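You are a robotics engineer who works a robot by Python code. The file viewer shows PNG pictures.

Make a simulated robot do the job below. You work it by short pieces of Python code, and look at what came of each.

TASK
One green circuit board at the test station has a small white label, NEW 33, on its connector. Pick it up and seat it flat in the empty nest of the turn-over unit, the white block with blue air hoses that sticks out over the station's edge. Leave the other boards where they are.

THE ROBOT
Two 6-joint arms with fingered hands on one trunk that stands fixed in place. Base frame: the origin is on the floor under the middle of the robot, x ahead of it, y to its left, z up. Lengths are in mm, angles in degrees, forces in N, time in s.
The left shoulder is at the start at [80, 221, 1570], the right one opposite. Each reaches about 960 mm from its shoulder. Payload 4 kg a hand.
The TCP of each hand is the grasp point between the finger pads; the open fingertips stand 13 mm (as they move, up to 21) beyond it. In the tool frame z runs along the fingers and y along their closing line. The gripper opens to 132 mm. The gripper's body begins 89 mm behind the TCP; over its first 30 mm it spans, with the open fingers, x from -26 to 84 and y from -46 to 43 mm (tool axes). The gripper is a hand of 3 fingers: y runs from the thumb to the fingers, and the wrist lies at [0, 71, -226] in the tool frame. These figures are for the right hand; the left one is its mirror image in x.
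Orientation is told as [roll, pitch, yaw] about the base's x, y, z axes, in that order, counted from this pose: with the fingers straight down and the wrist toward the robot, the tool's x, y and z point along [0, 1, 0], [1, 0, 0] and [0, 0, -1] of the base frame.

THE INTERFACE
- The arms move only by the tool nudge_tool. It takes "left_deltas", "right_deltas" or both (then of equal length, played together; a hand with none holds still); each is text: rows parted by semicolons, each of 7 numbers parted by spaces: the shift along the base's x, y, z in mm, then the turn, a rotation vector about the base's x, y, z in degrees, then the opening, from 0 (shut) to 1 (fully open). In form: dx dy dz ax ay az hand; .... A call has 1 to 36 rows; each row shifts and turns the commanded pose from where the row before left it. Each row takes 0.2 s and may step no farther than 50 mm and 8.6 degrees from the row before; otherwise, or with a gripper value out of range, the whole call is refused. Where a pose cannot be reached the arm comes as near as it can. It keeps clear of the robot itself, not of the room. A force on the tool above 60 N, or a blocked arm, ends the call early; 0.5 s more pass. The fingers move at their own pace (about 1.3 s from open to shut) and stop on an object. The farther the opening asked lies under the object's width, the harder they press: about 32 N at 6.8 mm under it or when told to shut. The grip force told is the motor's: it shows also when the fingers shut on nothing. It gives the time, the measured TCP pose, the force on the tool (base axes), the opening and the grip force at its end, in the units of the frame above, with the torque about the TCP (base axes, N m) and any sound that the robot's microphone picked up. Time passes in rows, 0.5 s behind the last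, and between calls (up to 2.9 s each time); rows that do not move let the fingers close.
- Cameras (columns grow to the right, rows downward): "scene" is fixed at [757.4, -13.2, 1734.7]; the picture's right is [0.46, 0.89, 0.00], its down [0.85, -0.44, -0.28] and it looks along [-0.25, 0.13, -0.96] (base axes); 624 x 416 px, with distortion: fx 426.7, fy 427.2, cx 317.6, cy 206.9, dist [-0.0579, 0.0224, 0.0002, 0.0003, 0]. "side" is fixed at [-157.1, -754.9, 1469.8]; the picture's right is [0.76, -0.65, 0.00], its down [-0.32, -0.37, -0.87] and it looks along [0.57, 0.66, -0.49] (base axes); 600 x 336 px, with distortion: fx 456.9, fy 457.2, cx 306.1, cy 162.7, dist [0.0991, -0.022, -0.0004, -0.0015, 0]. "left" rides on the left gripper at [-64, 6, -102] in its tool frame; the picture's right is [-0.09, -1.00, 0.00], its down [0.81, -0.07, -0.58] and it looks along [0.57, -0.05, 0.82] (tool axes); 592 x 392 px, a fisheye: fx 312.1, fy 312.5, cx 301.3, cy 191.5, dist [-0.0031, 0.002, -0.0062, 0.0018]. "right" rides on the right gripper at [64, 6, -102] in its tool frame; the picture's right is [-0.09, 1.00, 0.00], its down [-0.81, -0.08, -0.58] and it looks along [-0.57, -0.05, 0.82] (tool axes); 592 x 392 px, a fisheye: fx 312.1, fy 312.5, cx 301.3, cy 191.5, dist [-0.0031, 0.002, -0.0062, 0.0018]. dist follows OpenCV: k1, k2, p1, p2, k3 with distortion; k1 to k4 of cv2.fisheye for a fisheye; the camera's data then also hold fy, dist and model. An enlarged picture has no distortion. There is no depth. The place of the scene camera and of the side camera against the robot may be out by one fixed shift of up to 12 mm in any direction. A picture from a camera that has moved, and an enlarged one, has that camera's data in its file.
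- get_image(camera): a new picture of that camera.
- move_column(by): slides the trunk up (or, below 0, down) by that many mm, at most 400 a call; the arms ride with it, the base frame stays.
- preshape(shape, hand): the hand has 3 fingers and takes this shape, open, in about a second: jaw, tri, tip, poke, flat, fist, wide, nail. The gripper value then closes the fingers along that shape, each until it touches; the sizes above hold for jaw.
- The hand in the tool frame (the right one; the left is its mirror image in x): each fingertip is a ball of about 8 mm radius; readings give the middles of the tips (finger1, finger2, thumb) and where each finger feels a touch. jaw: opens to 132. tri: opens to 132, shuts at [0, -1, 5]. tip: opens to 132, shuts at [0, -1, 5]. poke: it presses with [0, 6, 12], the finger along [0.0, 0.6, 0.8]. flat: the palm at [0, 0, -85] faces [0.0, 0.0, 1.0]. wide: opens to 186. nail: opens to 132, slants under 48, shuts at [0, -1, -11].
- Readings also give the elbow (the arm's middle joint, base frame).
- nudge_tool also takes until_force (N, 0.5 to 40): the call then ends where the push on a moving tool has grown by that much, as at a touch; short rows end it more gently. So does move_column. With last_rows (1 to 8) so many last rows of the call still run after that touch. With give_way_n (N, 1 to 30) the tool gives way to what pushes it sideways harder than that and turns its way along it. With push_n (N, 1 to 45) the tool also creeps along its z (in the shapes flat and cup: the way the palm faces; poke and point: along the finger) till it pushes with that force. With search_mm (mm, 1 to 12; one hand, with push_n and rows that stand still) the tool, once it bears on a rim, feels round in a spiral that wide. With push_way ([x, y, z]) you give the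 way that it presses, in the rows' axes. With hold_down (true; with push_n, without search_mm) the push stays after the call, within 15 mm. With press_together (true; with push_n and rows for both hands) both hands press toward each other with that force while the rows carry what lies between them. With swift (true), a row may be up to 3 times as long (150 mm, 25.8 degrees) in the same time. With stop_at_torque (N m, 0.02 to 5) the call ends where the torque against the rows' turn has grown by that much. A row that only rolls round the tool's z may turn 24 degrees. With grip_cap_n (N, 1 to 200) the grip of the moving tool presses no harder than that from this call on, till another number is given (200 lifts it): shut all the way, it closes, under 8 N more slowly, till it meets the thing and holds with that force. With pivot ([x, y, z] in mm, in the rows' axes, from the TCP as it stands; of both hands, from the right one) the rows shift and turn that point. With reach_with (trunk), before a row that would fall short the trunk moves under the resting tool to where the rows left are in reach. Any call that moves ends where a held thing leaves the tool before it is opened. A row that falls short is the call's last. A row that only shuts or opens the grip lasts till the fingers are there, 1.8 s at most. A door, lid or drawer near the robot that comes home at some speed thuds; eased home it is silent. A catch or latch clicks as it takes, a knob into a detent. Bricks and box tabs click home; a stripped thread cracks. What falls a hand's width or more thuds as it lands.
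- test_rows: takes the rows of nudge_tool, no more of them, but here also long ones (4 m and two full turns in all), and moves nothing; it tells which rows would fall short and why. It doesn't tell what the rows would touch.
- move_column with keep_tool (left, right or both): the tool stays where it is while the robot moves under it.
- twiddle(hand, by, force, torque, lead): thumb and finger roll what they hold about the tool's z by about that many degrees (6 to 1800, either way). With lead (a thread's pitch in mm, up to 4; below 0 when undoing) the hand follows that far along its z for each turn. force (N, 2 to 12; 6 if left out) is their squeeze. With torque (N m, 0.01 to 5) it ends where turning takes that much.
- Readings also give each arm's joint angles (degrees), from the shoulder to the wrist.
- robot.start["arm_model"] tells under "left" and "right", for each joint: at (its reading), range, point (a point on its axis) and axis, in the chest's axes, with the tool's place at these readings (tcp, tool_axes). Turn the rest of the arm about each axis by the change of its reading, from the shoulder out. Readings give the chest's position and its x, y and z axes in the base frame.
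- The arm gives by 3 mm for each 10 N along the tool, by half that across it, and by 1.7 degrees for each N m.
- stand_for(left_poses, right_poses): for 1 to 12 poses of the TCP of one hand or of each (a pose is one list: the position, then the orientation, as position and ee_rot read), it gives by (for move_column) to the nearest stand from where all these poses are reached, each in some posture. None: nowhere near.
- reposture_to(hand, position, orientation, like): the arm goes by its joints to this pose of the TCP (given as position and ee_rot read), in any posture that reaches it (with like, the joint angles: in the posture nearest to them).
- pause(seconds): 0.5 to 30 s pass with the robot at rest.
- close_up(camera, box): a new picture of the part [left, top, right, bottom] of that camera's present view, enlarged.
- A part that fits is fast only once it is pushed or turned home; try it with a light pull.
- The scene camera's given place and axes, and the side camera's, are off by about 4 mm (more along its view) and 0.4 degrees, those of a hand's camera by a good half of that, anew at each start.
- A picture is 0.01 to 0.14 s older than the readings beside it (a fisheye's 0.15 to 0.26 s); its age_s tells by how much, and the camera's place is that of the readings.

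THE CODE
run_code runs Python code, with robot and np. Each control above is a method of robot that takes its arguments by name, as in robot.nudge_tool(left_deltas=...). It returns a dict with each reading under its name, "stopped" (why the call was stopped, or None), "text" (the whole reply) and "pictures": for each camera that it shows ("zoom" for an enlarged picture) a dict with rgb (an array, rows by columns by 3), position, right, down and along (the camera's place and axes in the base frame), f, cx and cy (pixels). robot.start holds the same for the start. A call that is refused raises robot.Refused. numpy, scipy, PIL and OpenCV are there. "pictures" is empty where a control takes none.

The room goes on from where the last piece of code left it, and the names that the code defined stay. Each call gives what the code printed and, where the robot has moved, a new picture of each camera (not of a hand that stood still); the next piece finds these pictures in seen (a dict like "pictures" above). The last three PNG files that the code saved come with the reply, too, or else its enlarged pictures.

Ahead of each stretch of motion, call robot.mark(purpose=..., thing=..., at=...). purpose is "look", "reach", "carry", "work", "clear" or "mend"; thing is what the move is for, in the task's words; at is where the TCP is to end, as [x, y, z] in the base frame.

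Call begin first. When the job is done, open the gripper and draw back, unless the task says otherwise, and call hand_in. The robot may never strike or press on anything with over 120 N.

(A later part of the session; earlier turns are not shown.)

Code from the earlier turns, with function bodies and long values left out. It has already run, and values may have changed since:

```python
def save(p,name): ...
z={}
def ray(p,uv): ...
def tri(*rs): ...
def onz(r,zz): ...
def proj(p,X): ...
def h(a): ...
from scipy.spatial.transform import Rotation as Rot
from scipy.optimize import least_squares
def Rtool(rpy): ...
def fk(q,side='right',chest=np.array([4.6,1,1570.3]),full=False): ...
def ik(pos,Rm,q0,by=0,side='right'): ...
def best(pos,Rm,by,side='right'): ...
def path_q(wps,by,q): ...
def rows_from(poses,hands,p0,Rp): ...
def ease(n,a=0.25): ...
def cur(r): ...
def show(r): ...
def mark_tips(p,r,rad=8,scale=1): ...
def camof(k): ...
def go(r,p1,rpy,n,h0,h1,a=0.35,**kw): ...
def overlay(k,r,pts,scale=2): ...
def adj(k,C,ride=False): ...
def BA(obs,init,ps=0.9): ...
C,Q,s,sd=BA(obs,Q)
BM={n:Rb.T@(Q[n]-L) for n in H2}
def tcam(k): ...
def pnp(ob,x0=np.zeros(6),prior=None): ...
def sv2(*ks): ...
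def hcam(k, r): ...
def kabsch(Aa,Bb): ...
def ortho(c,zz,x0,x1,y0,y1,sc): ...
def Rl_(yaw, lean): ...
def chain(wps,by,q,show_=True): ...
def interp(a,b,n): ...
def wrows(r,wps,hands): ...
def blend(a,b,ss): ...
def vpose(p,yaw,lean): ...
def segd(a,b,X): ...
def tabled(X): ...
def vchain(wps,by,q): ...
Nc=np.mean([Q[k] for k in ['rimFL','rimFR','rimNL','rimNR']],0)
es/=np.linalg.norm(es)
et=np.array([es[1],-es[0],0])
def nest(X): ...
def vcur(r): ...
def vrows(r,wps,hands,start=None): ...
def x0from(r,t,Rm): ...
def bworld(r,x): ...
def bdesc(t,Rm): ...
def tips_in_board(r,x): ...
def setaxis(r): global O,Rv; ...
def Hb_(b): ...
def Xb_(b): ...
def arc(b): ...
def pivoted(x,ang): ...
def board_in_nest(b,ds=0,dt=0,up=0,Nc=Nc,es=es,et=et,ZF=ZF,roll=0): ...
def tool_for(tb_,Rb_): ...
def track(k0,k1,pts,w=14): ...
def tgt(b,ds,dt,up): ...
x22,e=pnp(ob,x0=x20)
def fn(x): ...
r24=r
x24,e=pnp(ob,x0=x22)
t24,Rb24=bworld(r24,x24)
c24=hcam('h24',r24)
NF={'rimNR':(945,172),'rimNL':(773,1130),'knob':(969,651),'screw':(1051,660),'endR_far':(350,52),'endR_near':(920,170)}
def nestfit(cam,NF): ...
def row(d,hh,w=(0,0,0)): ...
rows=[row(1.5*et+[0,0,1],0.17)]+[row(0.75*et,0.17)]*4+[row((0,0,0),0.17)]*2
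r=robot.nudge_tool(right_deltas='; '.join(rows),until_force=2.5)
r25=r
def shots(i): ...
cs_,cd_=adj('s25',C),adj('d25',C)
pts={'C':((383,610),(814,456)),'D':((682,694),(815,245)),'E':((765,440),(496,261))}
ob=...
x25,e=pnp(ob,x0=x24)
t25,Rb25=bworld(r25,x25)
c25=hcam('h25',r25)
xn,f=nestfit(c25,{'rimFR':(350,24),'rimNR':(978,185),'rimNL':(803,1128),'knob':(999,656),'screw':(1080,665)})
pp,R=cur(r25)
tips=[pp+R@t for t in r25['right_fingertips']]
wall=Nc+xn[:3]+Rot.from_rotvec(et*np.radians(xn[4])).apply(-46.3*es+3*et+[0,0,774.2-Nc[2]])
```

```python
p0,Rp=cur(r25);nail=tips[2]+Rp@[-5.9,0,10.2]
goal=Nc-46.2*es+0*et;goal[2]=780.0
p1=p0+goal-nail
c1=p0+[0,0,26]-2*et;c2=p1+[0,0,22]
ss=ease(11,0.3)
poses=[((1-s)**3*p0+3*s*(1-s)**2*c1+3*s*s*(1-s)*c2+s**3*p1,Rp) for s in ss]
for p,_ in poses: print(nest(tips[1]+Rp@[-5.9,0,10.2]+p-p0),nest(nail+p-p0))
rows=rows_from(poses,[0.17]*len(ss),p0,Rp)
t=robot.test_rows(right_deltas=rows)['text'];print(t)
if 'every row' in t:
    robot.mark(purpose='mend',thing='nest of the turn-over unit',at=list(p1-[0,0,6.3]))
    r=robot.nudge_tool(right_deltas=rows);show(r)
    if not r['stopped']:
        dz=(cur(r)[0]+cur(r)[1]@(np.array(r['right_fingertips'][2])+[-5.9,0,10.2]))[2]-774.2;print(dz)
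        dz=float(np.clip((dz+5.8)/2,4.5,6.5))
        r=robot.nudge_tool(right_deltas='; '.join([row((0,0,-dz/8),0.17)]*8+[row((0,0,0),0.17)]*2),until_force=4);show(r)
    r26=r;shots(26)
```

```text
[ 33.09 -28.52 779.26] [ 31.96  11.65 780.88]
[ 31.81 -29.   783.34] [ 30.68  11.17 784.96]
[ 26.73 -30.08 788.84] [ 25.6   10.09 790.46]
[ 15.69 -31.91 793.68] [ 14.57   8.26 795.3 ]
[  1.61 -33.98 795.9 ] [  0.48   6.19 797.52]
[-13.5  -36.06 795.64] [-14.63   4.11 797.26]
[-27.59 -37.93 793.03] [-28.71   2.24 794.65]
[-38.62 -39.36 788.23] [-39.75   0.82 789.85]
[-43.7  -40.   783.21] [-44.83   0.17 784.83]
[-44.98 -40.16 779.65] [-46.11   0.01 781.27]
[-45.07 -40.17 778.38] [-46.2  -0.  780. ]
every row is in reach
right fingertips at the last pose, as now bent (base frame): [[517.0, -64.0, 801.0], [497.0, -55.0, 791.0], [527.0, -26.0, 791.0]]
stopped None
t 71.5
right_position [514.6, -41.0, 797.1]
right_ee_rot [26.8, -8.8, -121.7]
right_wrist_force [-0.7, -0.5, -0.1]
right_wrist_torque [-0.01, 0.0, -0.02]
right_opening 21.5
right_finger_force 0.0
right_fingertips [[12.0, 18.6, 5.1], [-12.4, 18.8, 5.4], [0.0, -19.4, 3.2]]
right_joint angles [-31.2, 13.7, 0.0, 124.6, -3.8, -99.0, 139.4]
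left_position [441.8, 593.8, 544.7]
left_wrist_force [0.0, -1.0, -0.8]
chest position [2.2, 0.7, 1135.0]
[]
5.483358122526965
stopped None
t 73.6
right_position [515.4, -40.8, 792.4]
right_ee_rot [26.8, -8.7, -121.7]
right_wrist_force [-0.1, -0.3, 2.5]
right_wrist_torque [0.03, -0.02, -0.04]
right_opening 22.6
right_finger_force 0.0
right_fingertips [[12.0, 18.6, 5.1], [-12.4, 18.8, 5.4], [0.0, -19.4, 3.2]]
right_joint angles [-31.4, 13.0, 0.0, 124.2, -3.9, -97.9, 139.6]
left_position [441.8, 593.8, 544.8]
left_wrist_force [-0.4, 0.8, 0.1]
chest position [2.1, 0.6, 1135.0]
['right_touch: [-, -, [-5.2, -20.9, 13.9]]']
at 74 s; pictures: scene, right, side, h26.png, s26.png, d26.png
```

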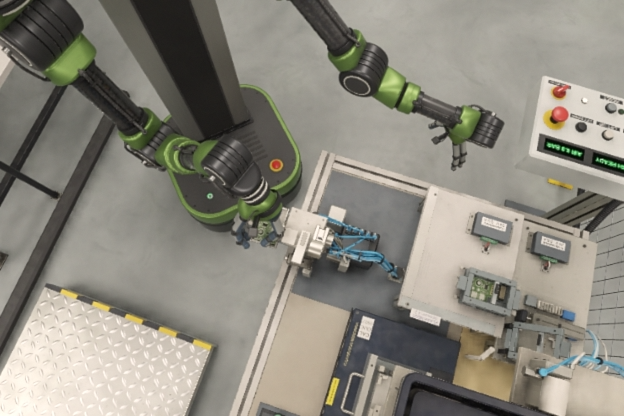

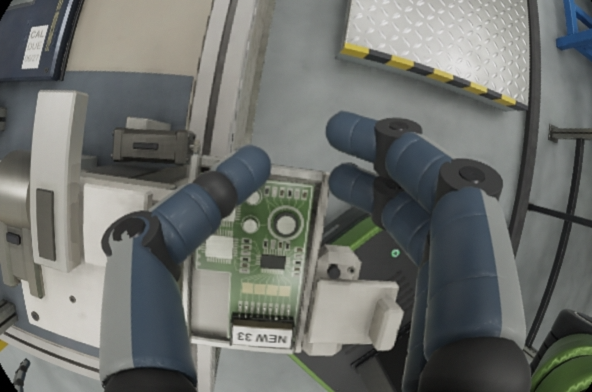

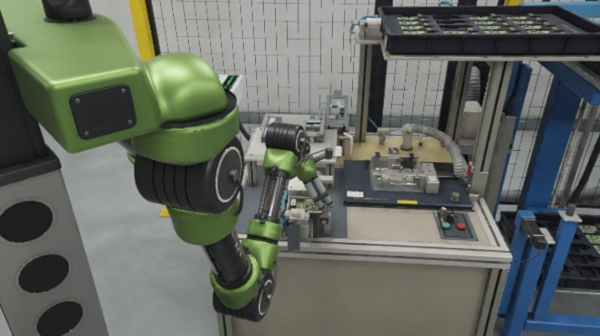

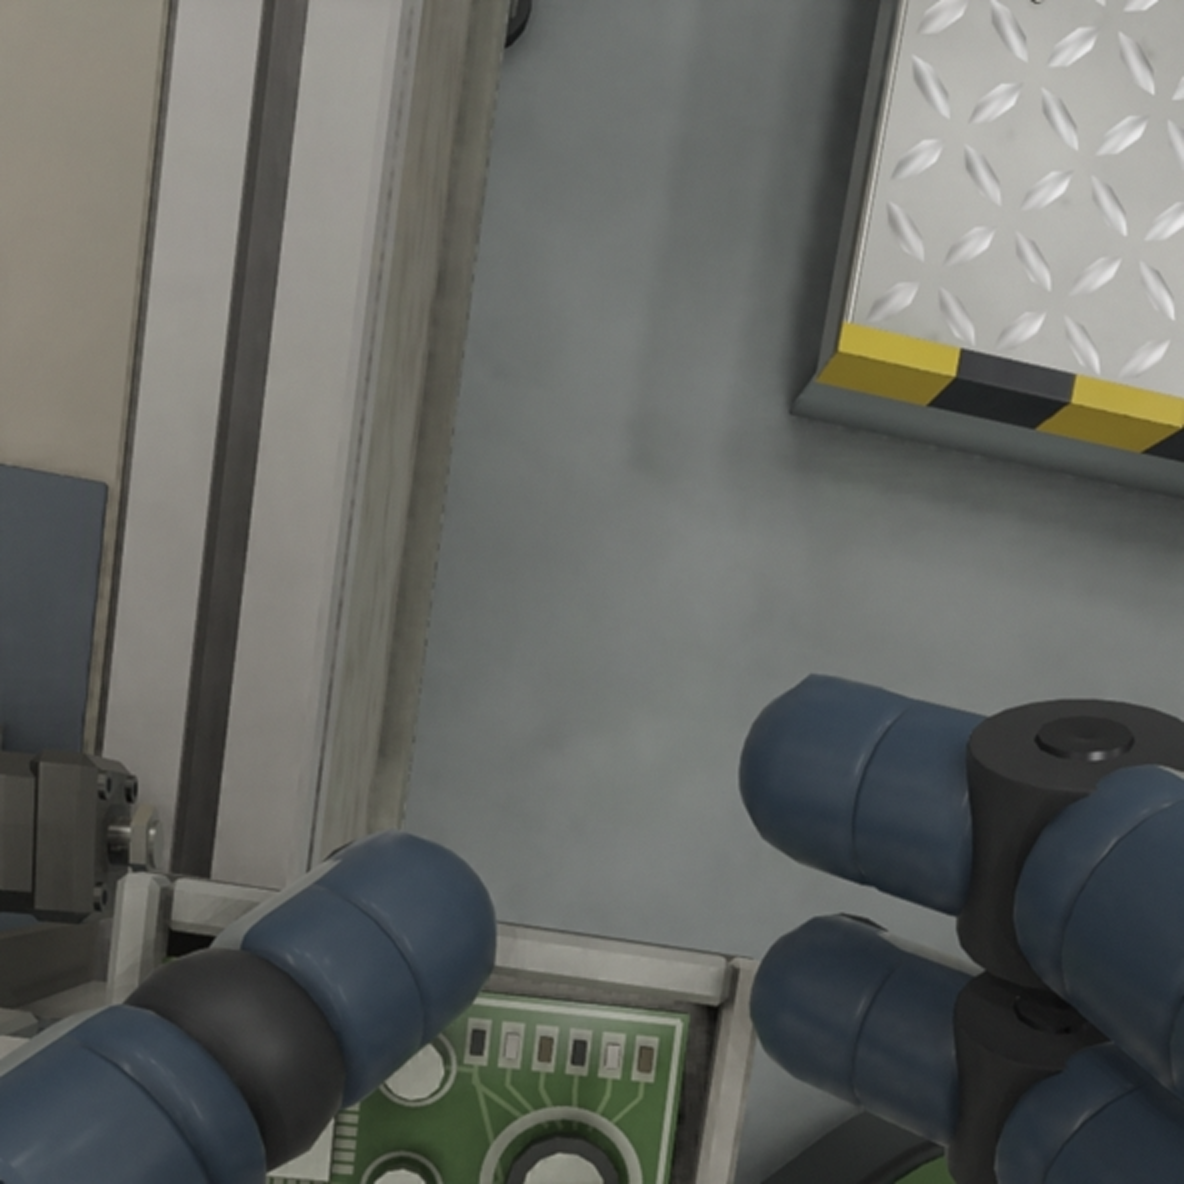

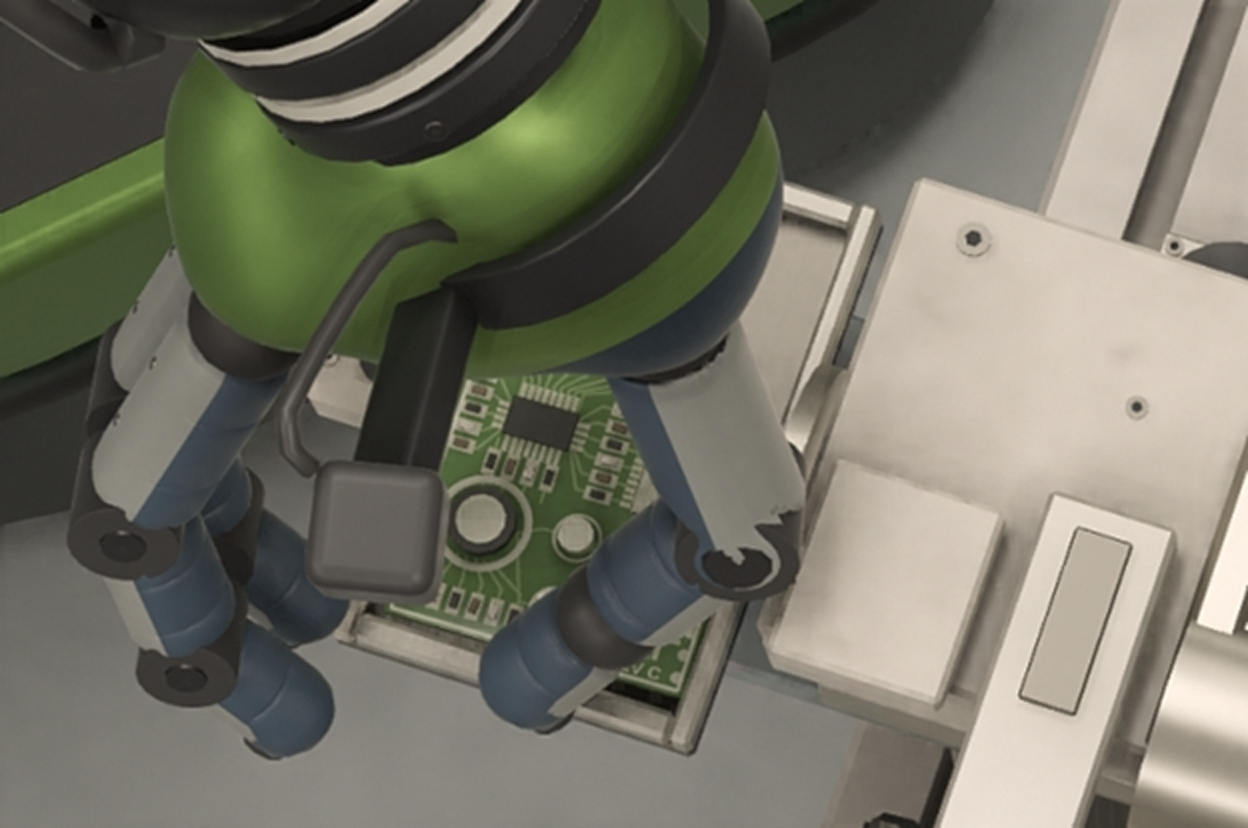

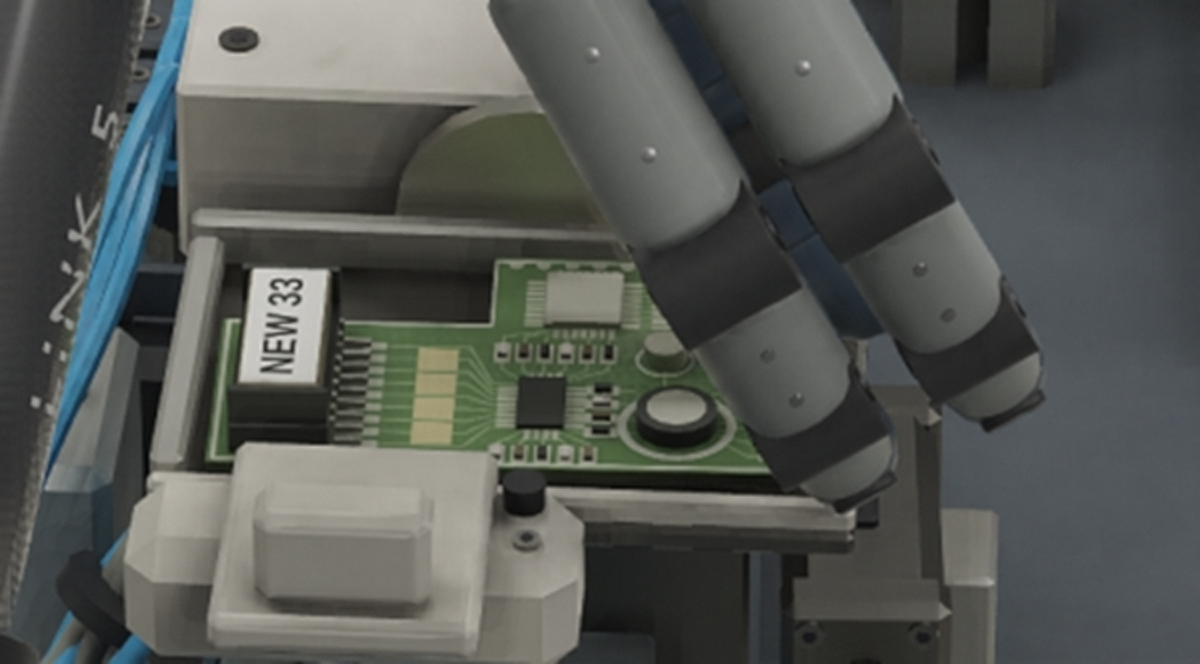

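```python
p0,Rp=cur(r26);p1=np.array([520,-190,870.])
c1=p0+[0,0,55];c2=np.array([518,-90,870.])
ss=ease(12,0.3)
poses=[((1-s)**3*p0+3*s*(1-s)**2*c1+3*s*s*(1-s)*c2+s**3*p1,Rp) for s in ss]
hands=[0.17,0.17,0.17,0.17,0.25,0.38,0.52,0.66,0.8,0.92,1,1]
rows=rows_from(poses,hands,p0,Rp)
t=robot.test_rows(right_deltas=rows)['text'];print(t)
if 'every row' in t:
    robot.mark(purpose='clear',thing='green circuit board NEW 33',at=list(p1))
    r=robot.nudge_tool(right_deltas=rows);show(r)
    r=robot.pause(seconds=1.5);r27=r
    z['s27']=robot.close_up(camera='scene',box=[236,194,306,254])['pictures']['zoom']
    z['d27']=robot.close_up(camera='side',box=[280,190,330,222])['pictures']['zoom']
    z['o27']=robot.close_up(camera='scene',box=[450,255,530,325])['pictures']['zoom']
    sv2('s27','d27');save(z['o27'],'o27.png')
```

```text
every row is in reach
right fingertips at the last pose, as now bent (base frame): [[521.0, -213.0, 873.0], [502.0, -204.0, 863.0], [531.0, -175.0, 863.0]]
stopped None
t 76.6
right_position [520.5, -190.6, 870.0]
right_ee_rot [26.7, -8.8, -121.7]
right_wrist_force [0.0, 0.7, 0.5]
right_wrist_torque [0.02, 0.04, 0.0]
right_opening 131.4
right_finger_force 0.0
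right_fingertips [[12.2, 74.0, 4.5], [-12.3, 74.6, 5.1], [0.1, -75.5, 3.4]]
right_joint angles [-8.4, 17.7, 0.0, 136.2, 11.7, -115.3, 127.3]
left_position [441.8, 593.8, 544.8]
left_wrist_force [0.9, 0.0, -0.6]
chest position [2.4, 0.3, 1135.0]
[]
at 78 s; pictures: scene, right, side, s27.png, d27.png, o27.png
```

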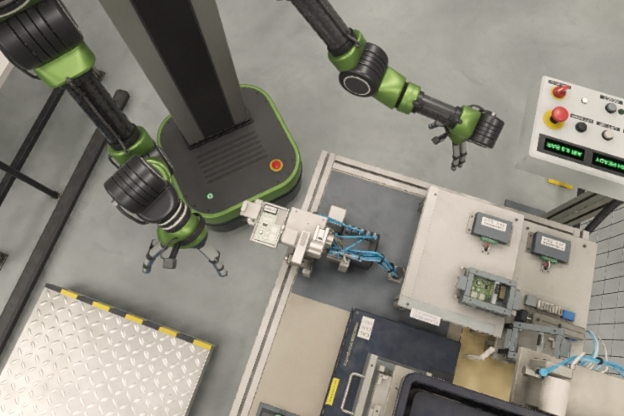

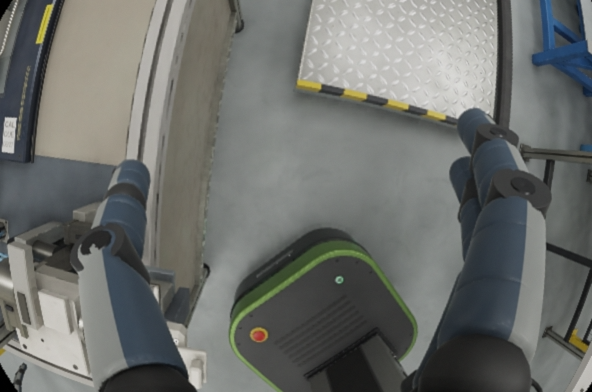

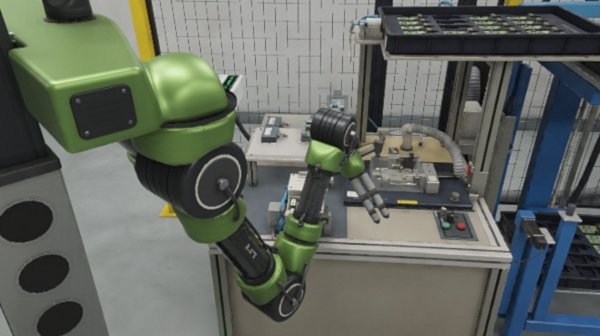

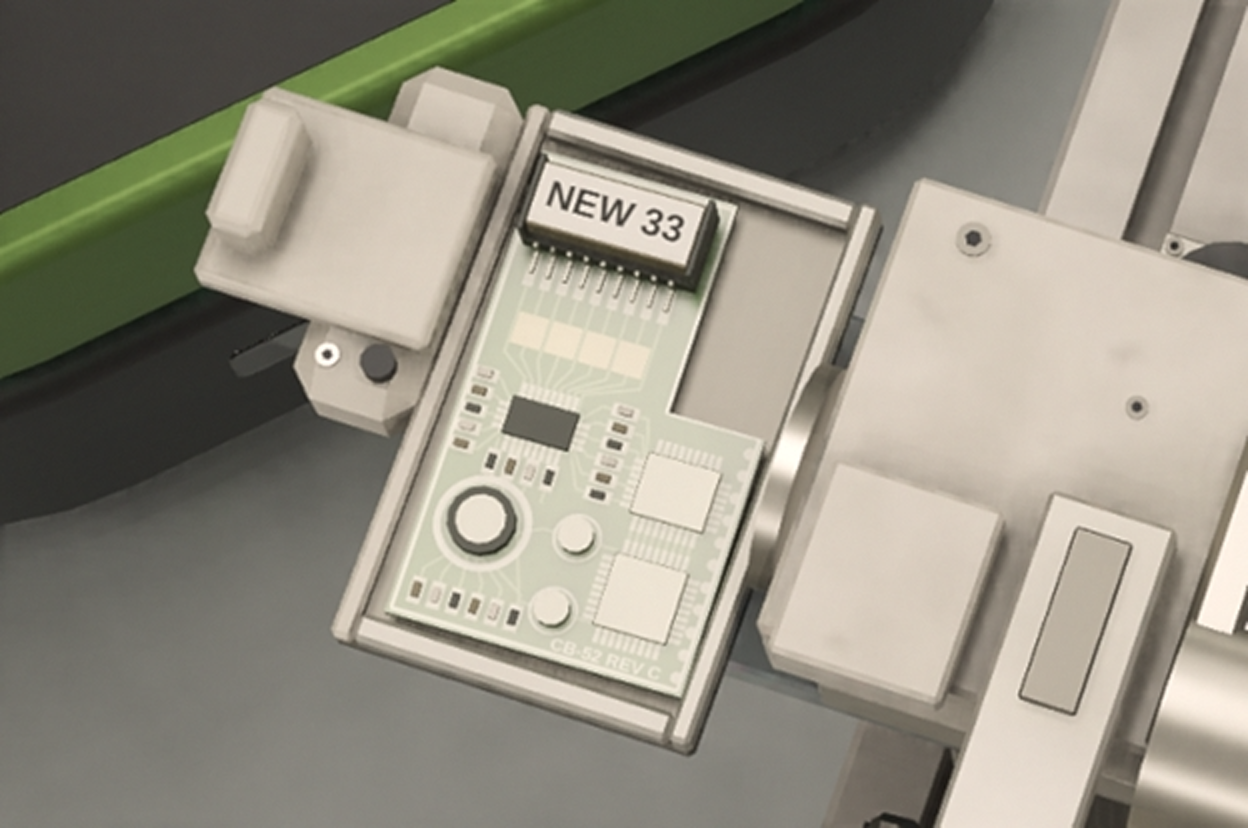

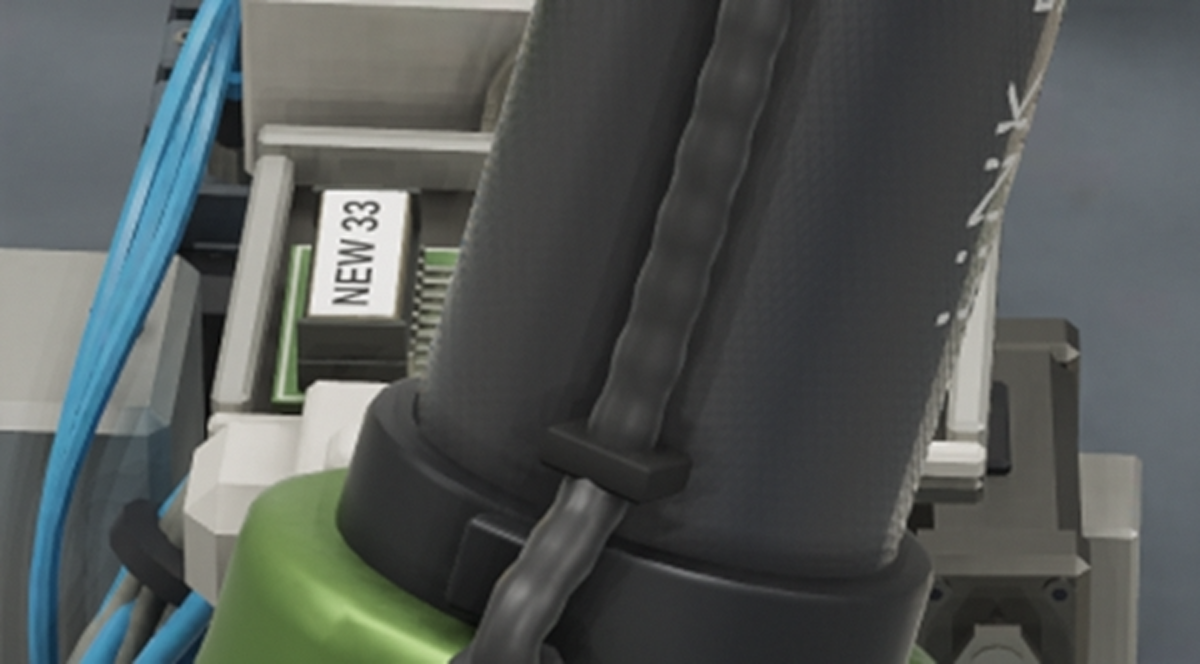

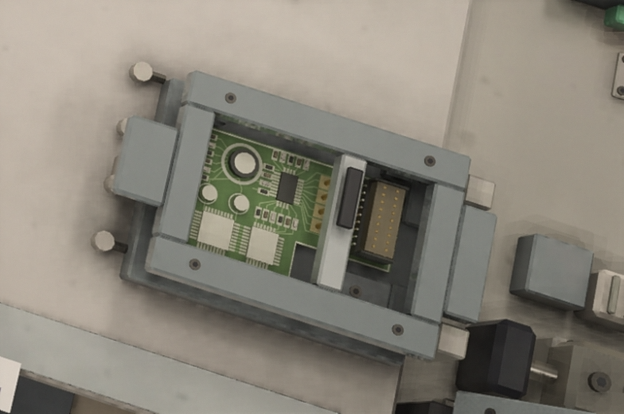

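```python
cs_,cd_,cd2=adj('s27',C),adj('d27',C),adj('d26',C)
for n,a,b,cam in [('A',(739,204),(296,244),cd_),('B',(546,151),(272,402),cd_),('E',(765,440),(495,259),cd2),('F',(671,413),(490,322),cd2)]:
    X,e=tri(ray(cs_,h(a)),ray(cam,h(b)));print(n,nest(X),np.array(e))
for n,a in [('C',(385,613)),('D',(684,698))]: print(n,nest(onz(ray(cs_,h(a)),773.5)))
print('rim shift px',track('sn2','s27',{'FR':h((683,738)),'NR':h((342,632)),'NL':h((538,110)),'FL':h((868,212))},5),[h(v) for v in [(683,738),(342,632),(538,110),(868,212)]])
```

```text
A [ 42.16   8.3  773.68] [0.53 0.53]
B [ 41.49 -26.27 773.07] [0.13 0.13]
E [  4.99  26.07 773.27] [0.04 0.04]
F [  4.5    9.53 773.68] [0. 0.]
C [-42.6  -24.41 773.5 ]
D [-40.89  27.82 773.5 ]
rim shift px {'FR': array([341.3 , 368.79]), 'NR': array([170.84, 315.78]), 'NL': array([268.78,  54.66]), 'FL': array([433.88, 105.55])} [(341.25, 368.75), (170.75, 315.75), (268.75, 54.75), (433.75, 105.75)]
at 78 s; pictures: none, as the robot has not moved
```

Request:
hand_in()

```text
Handed in.
```

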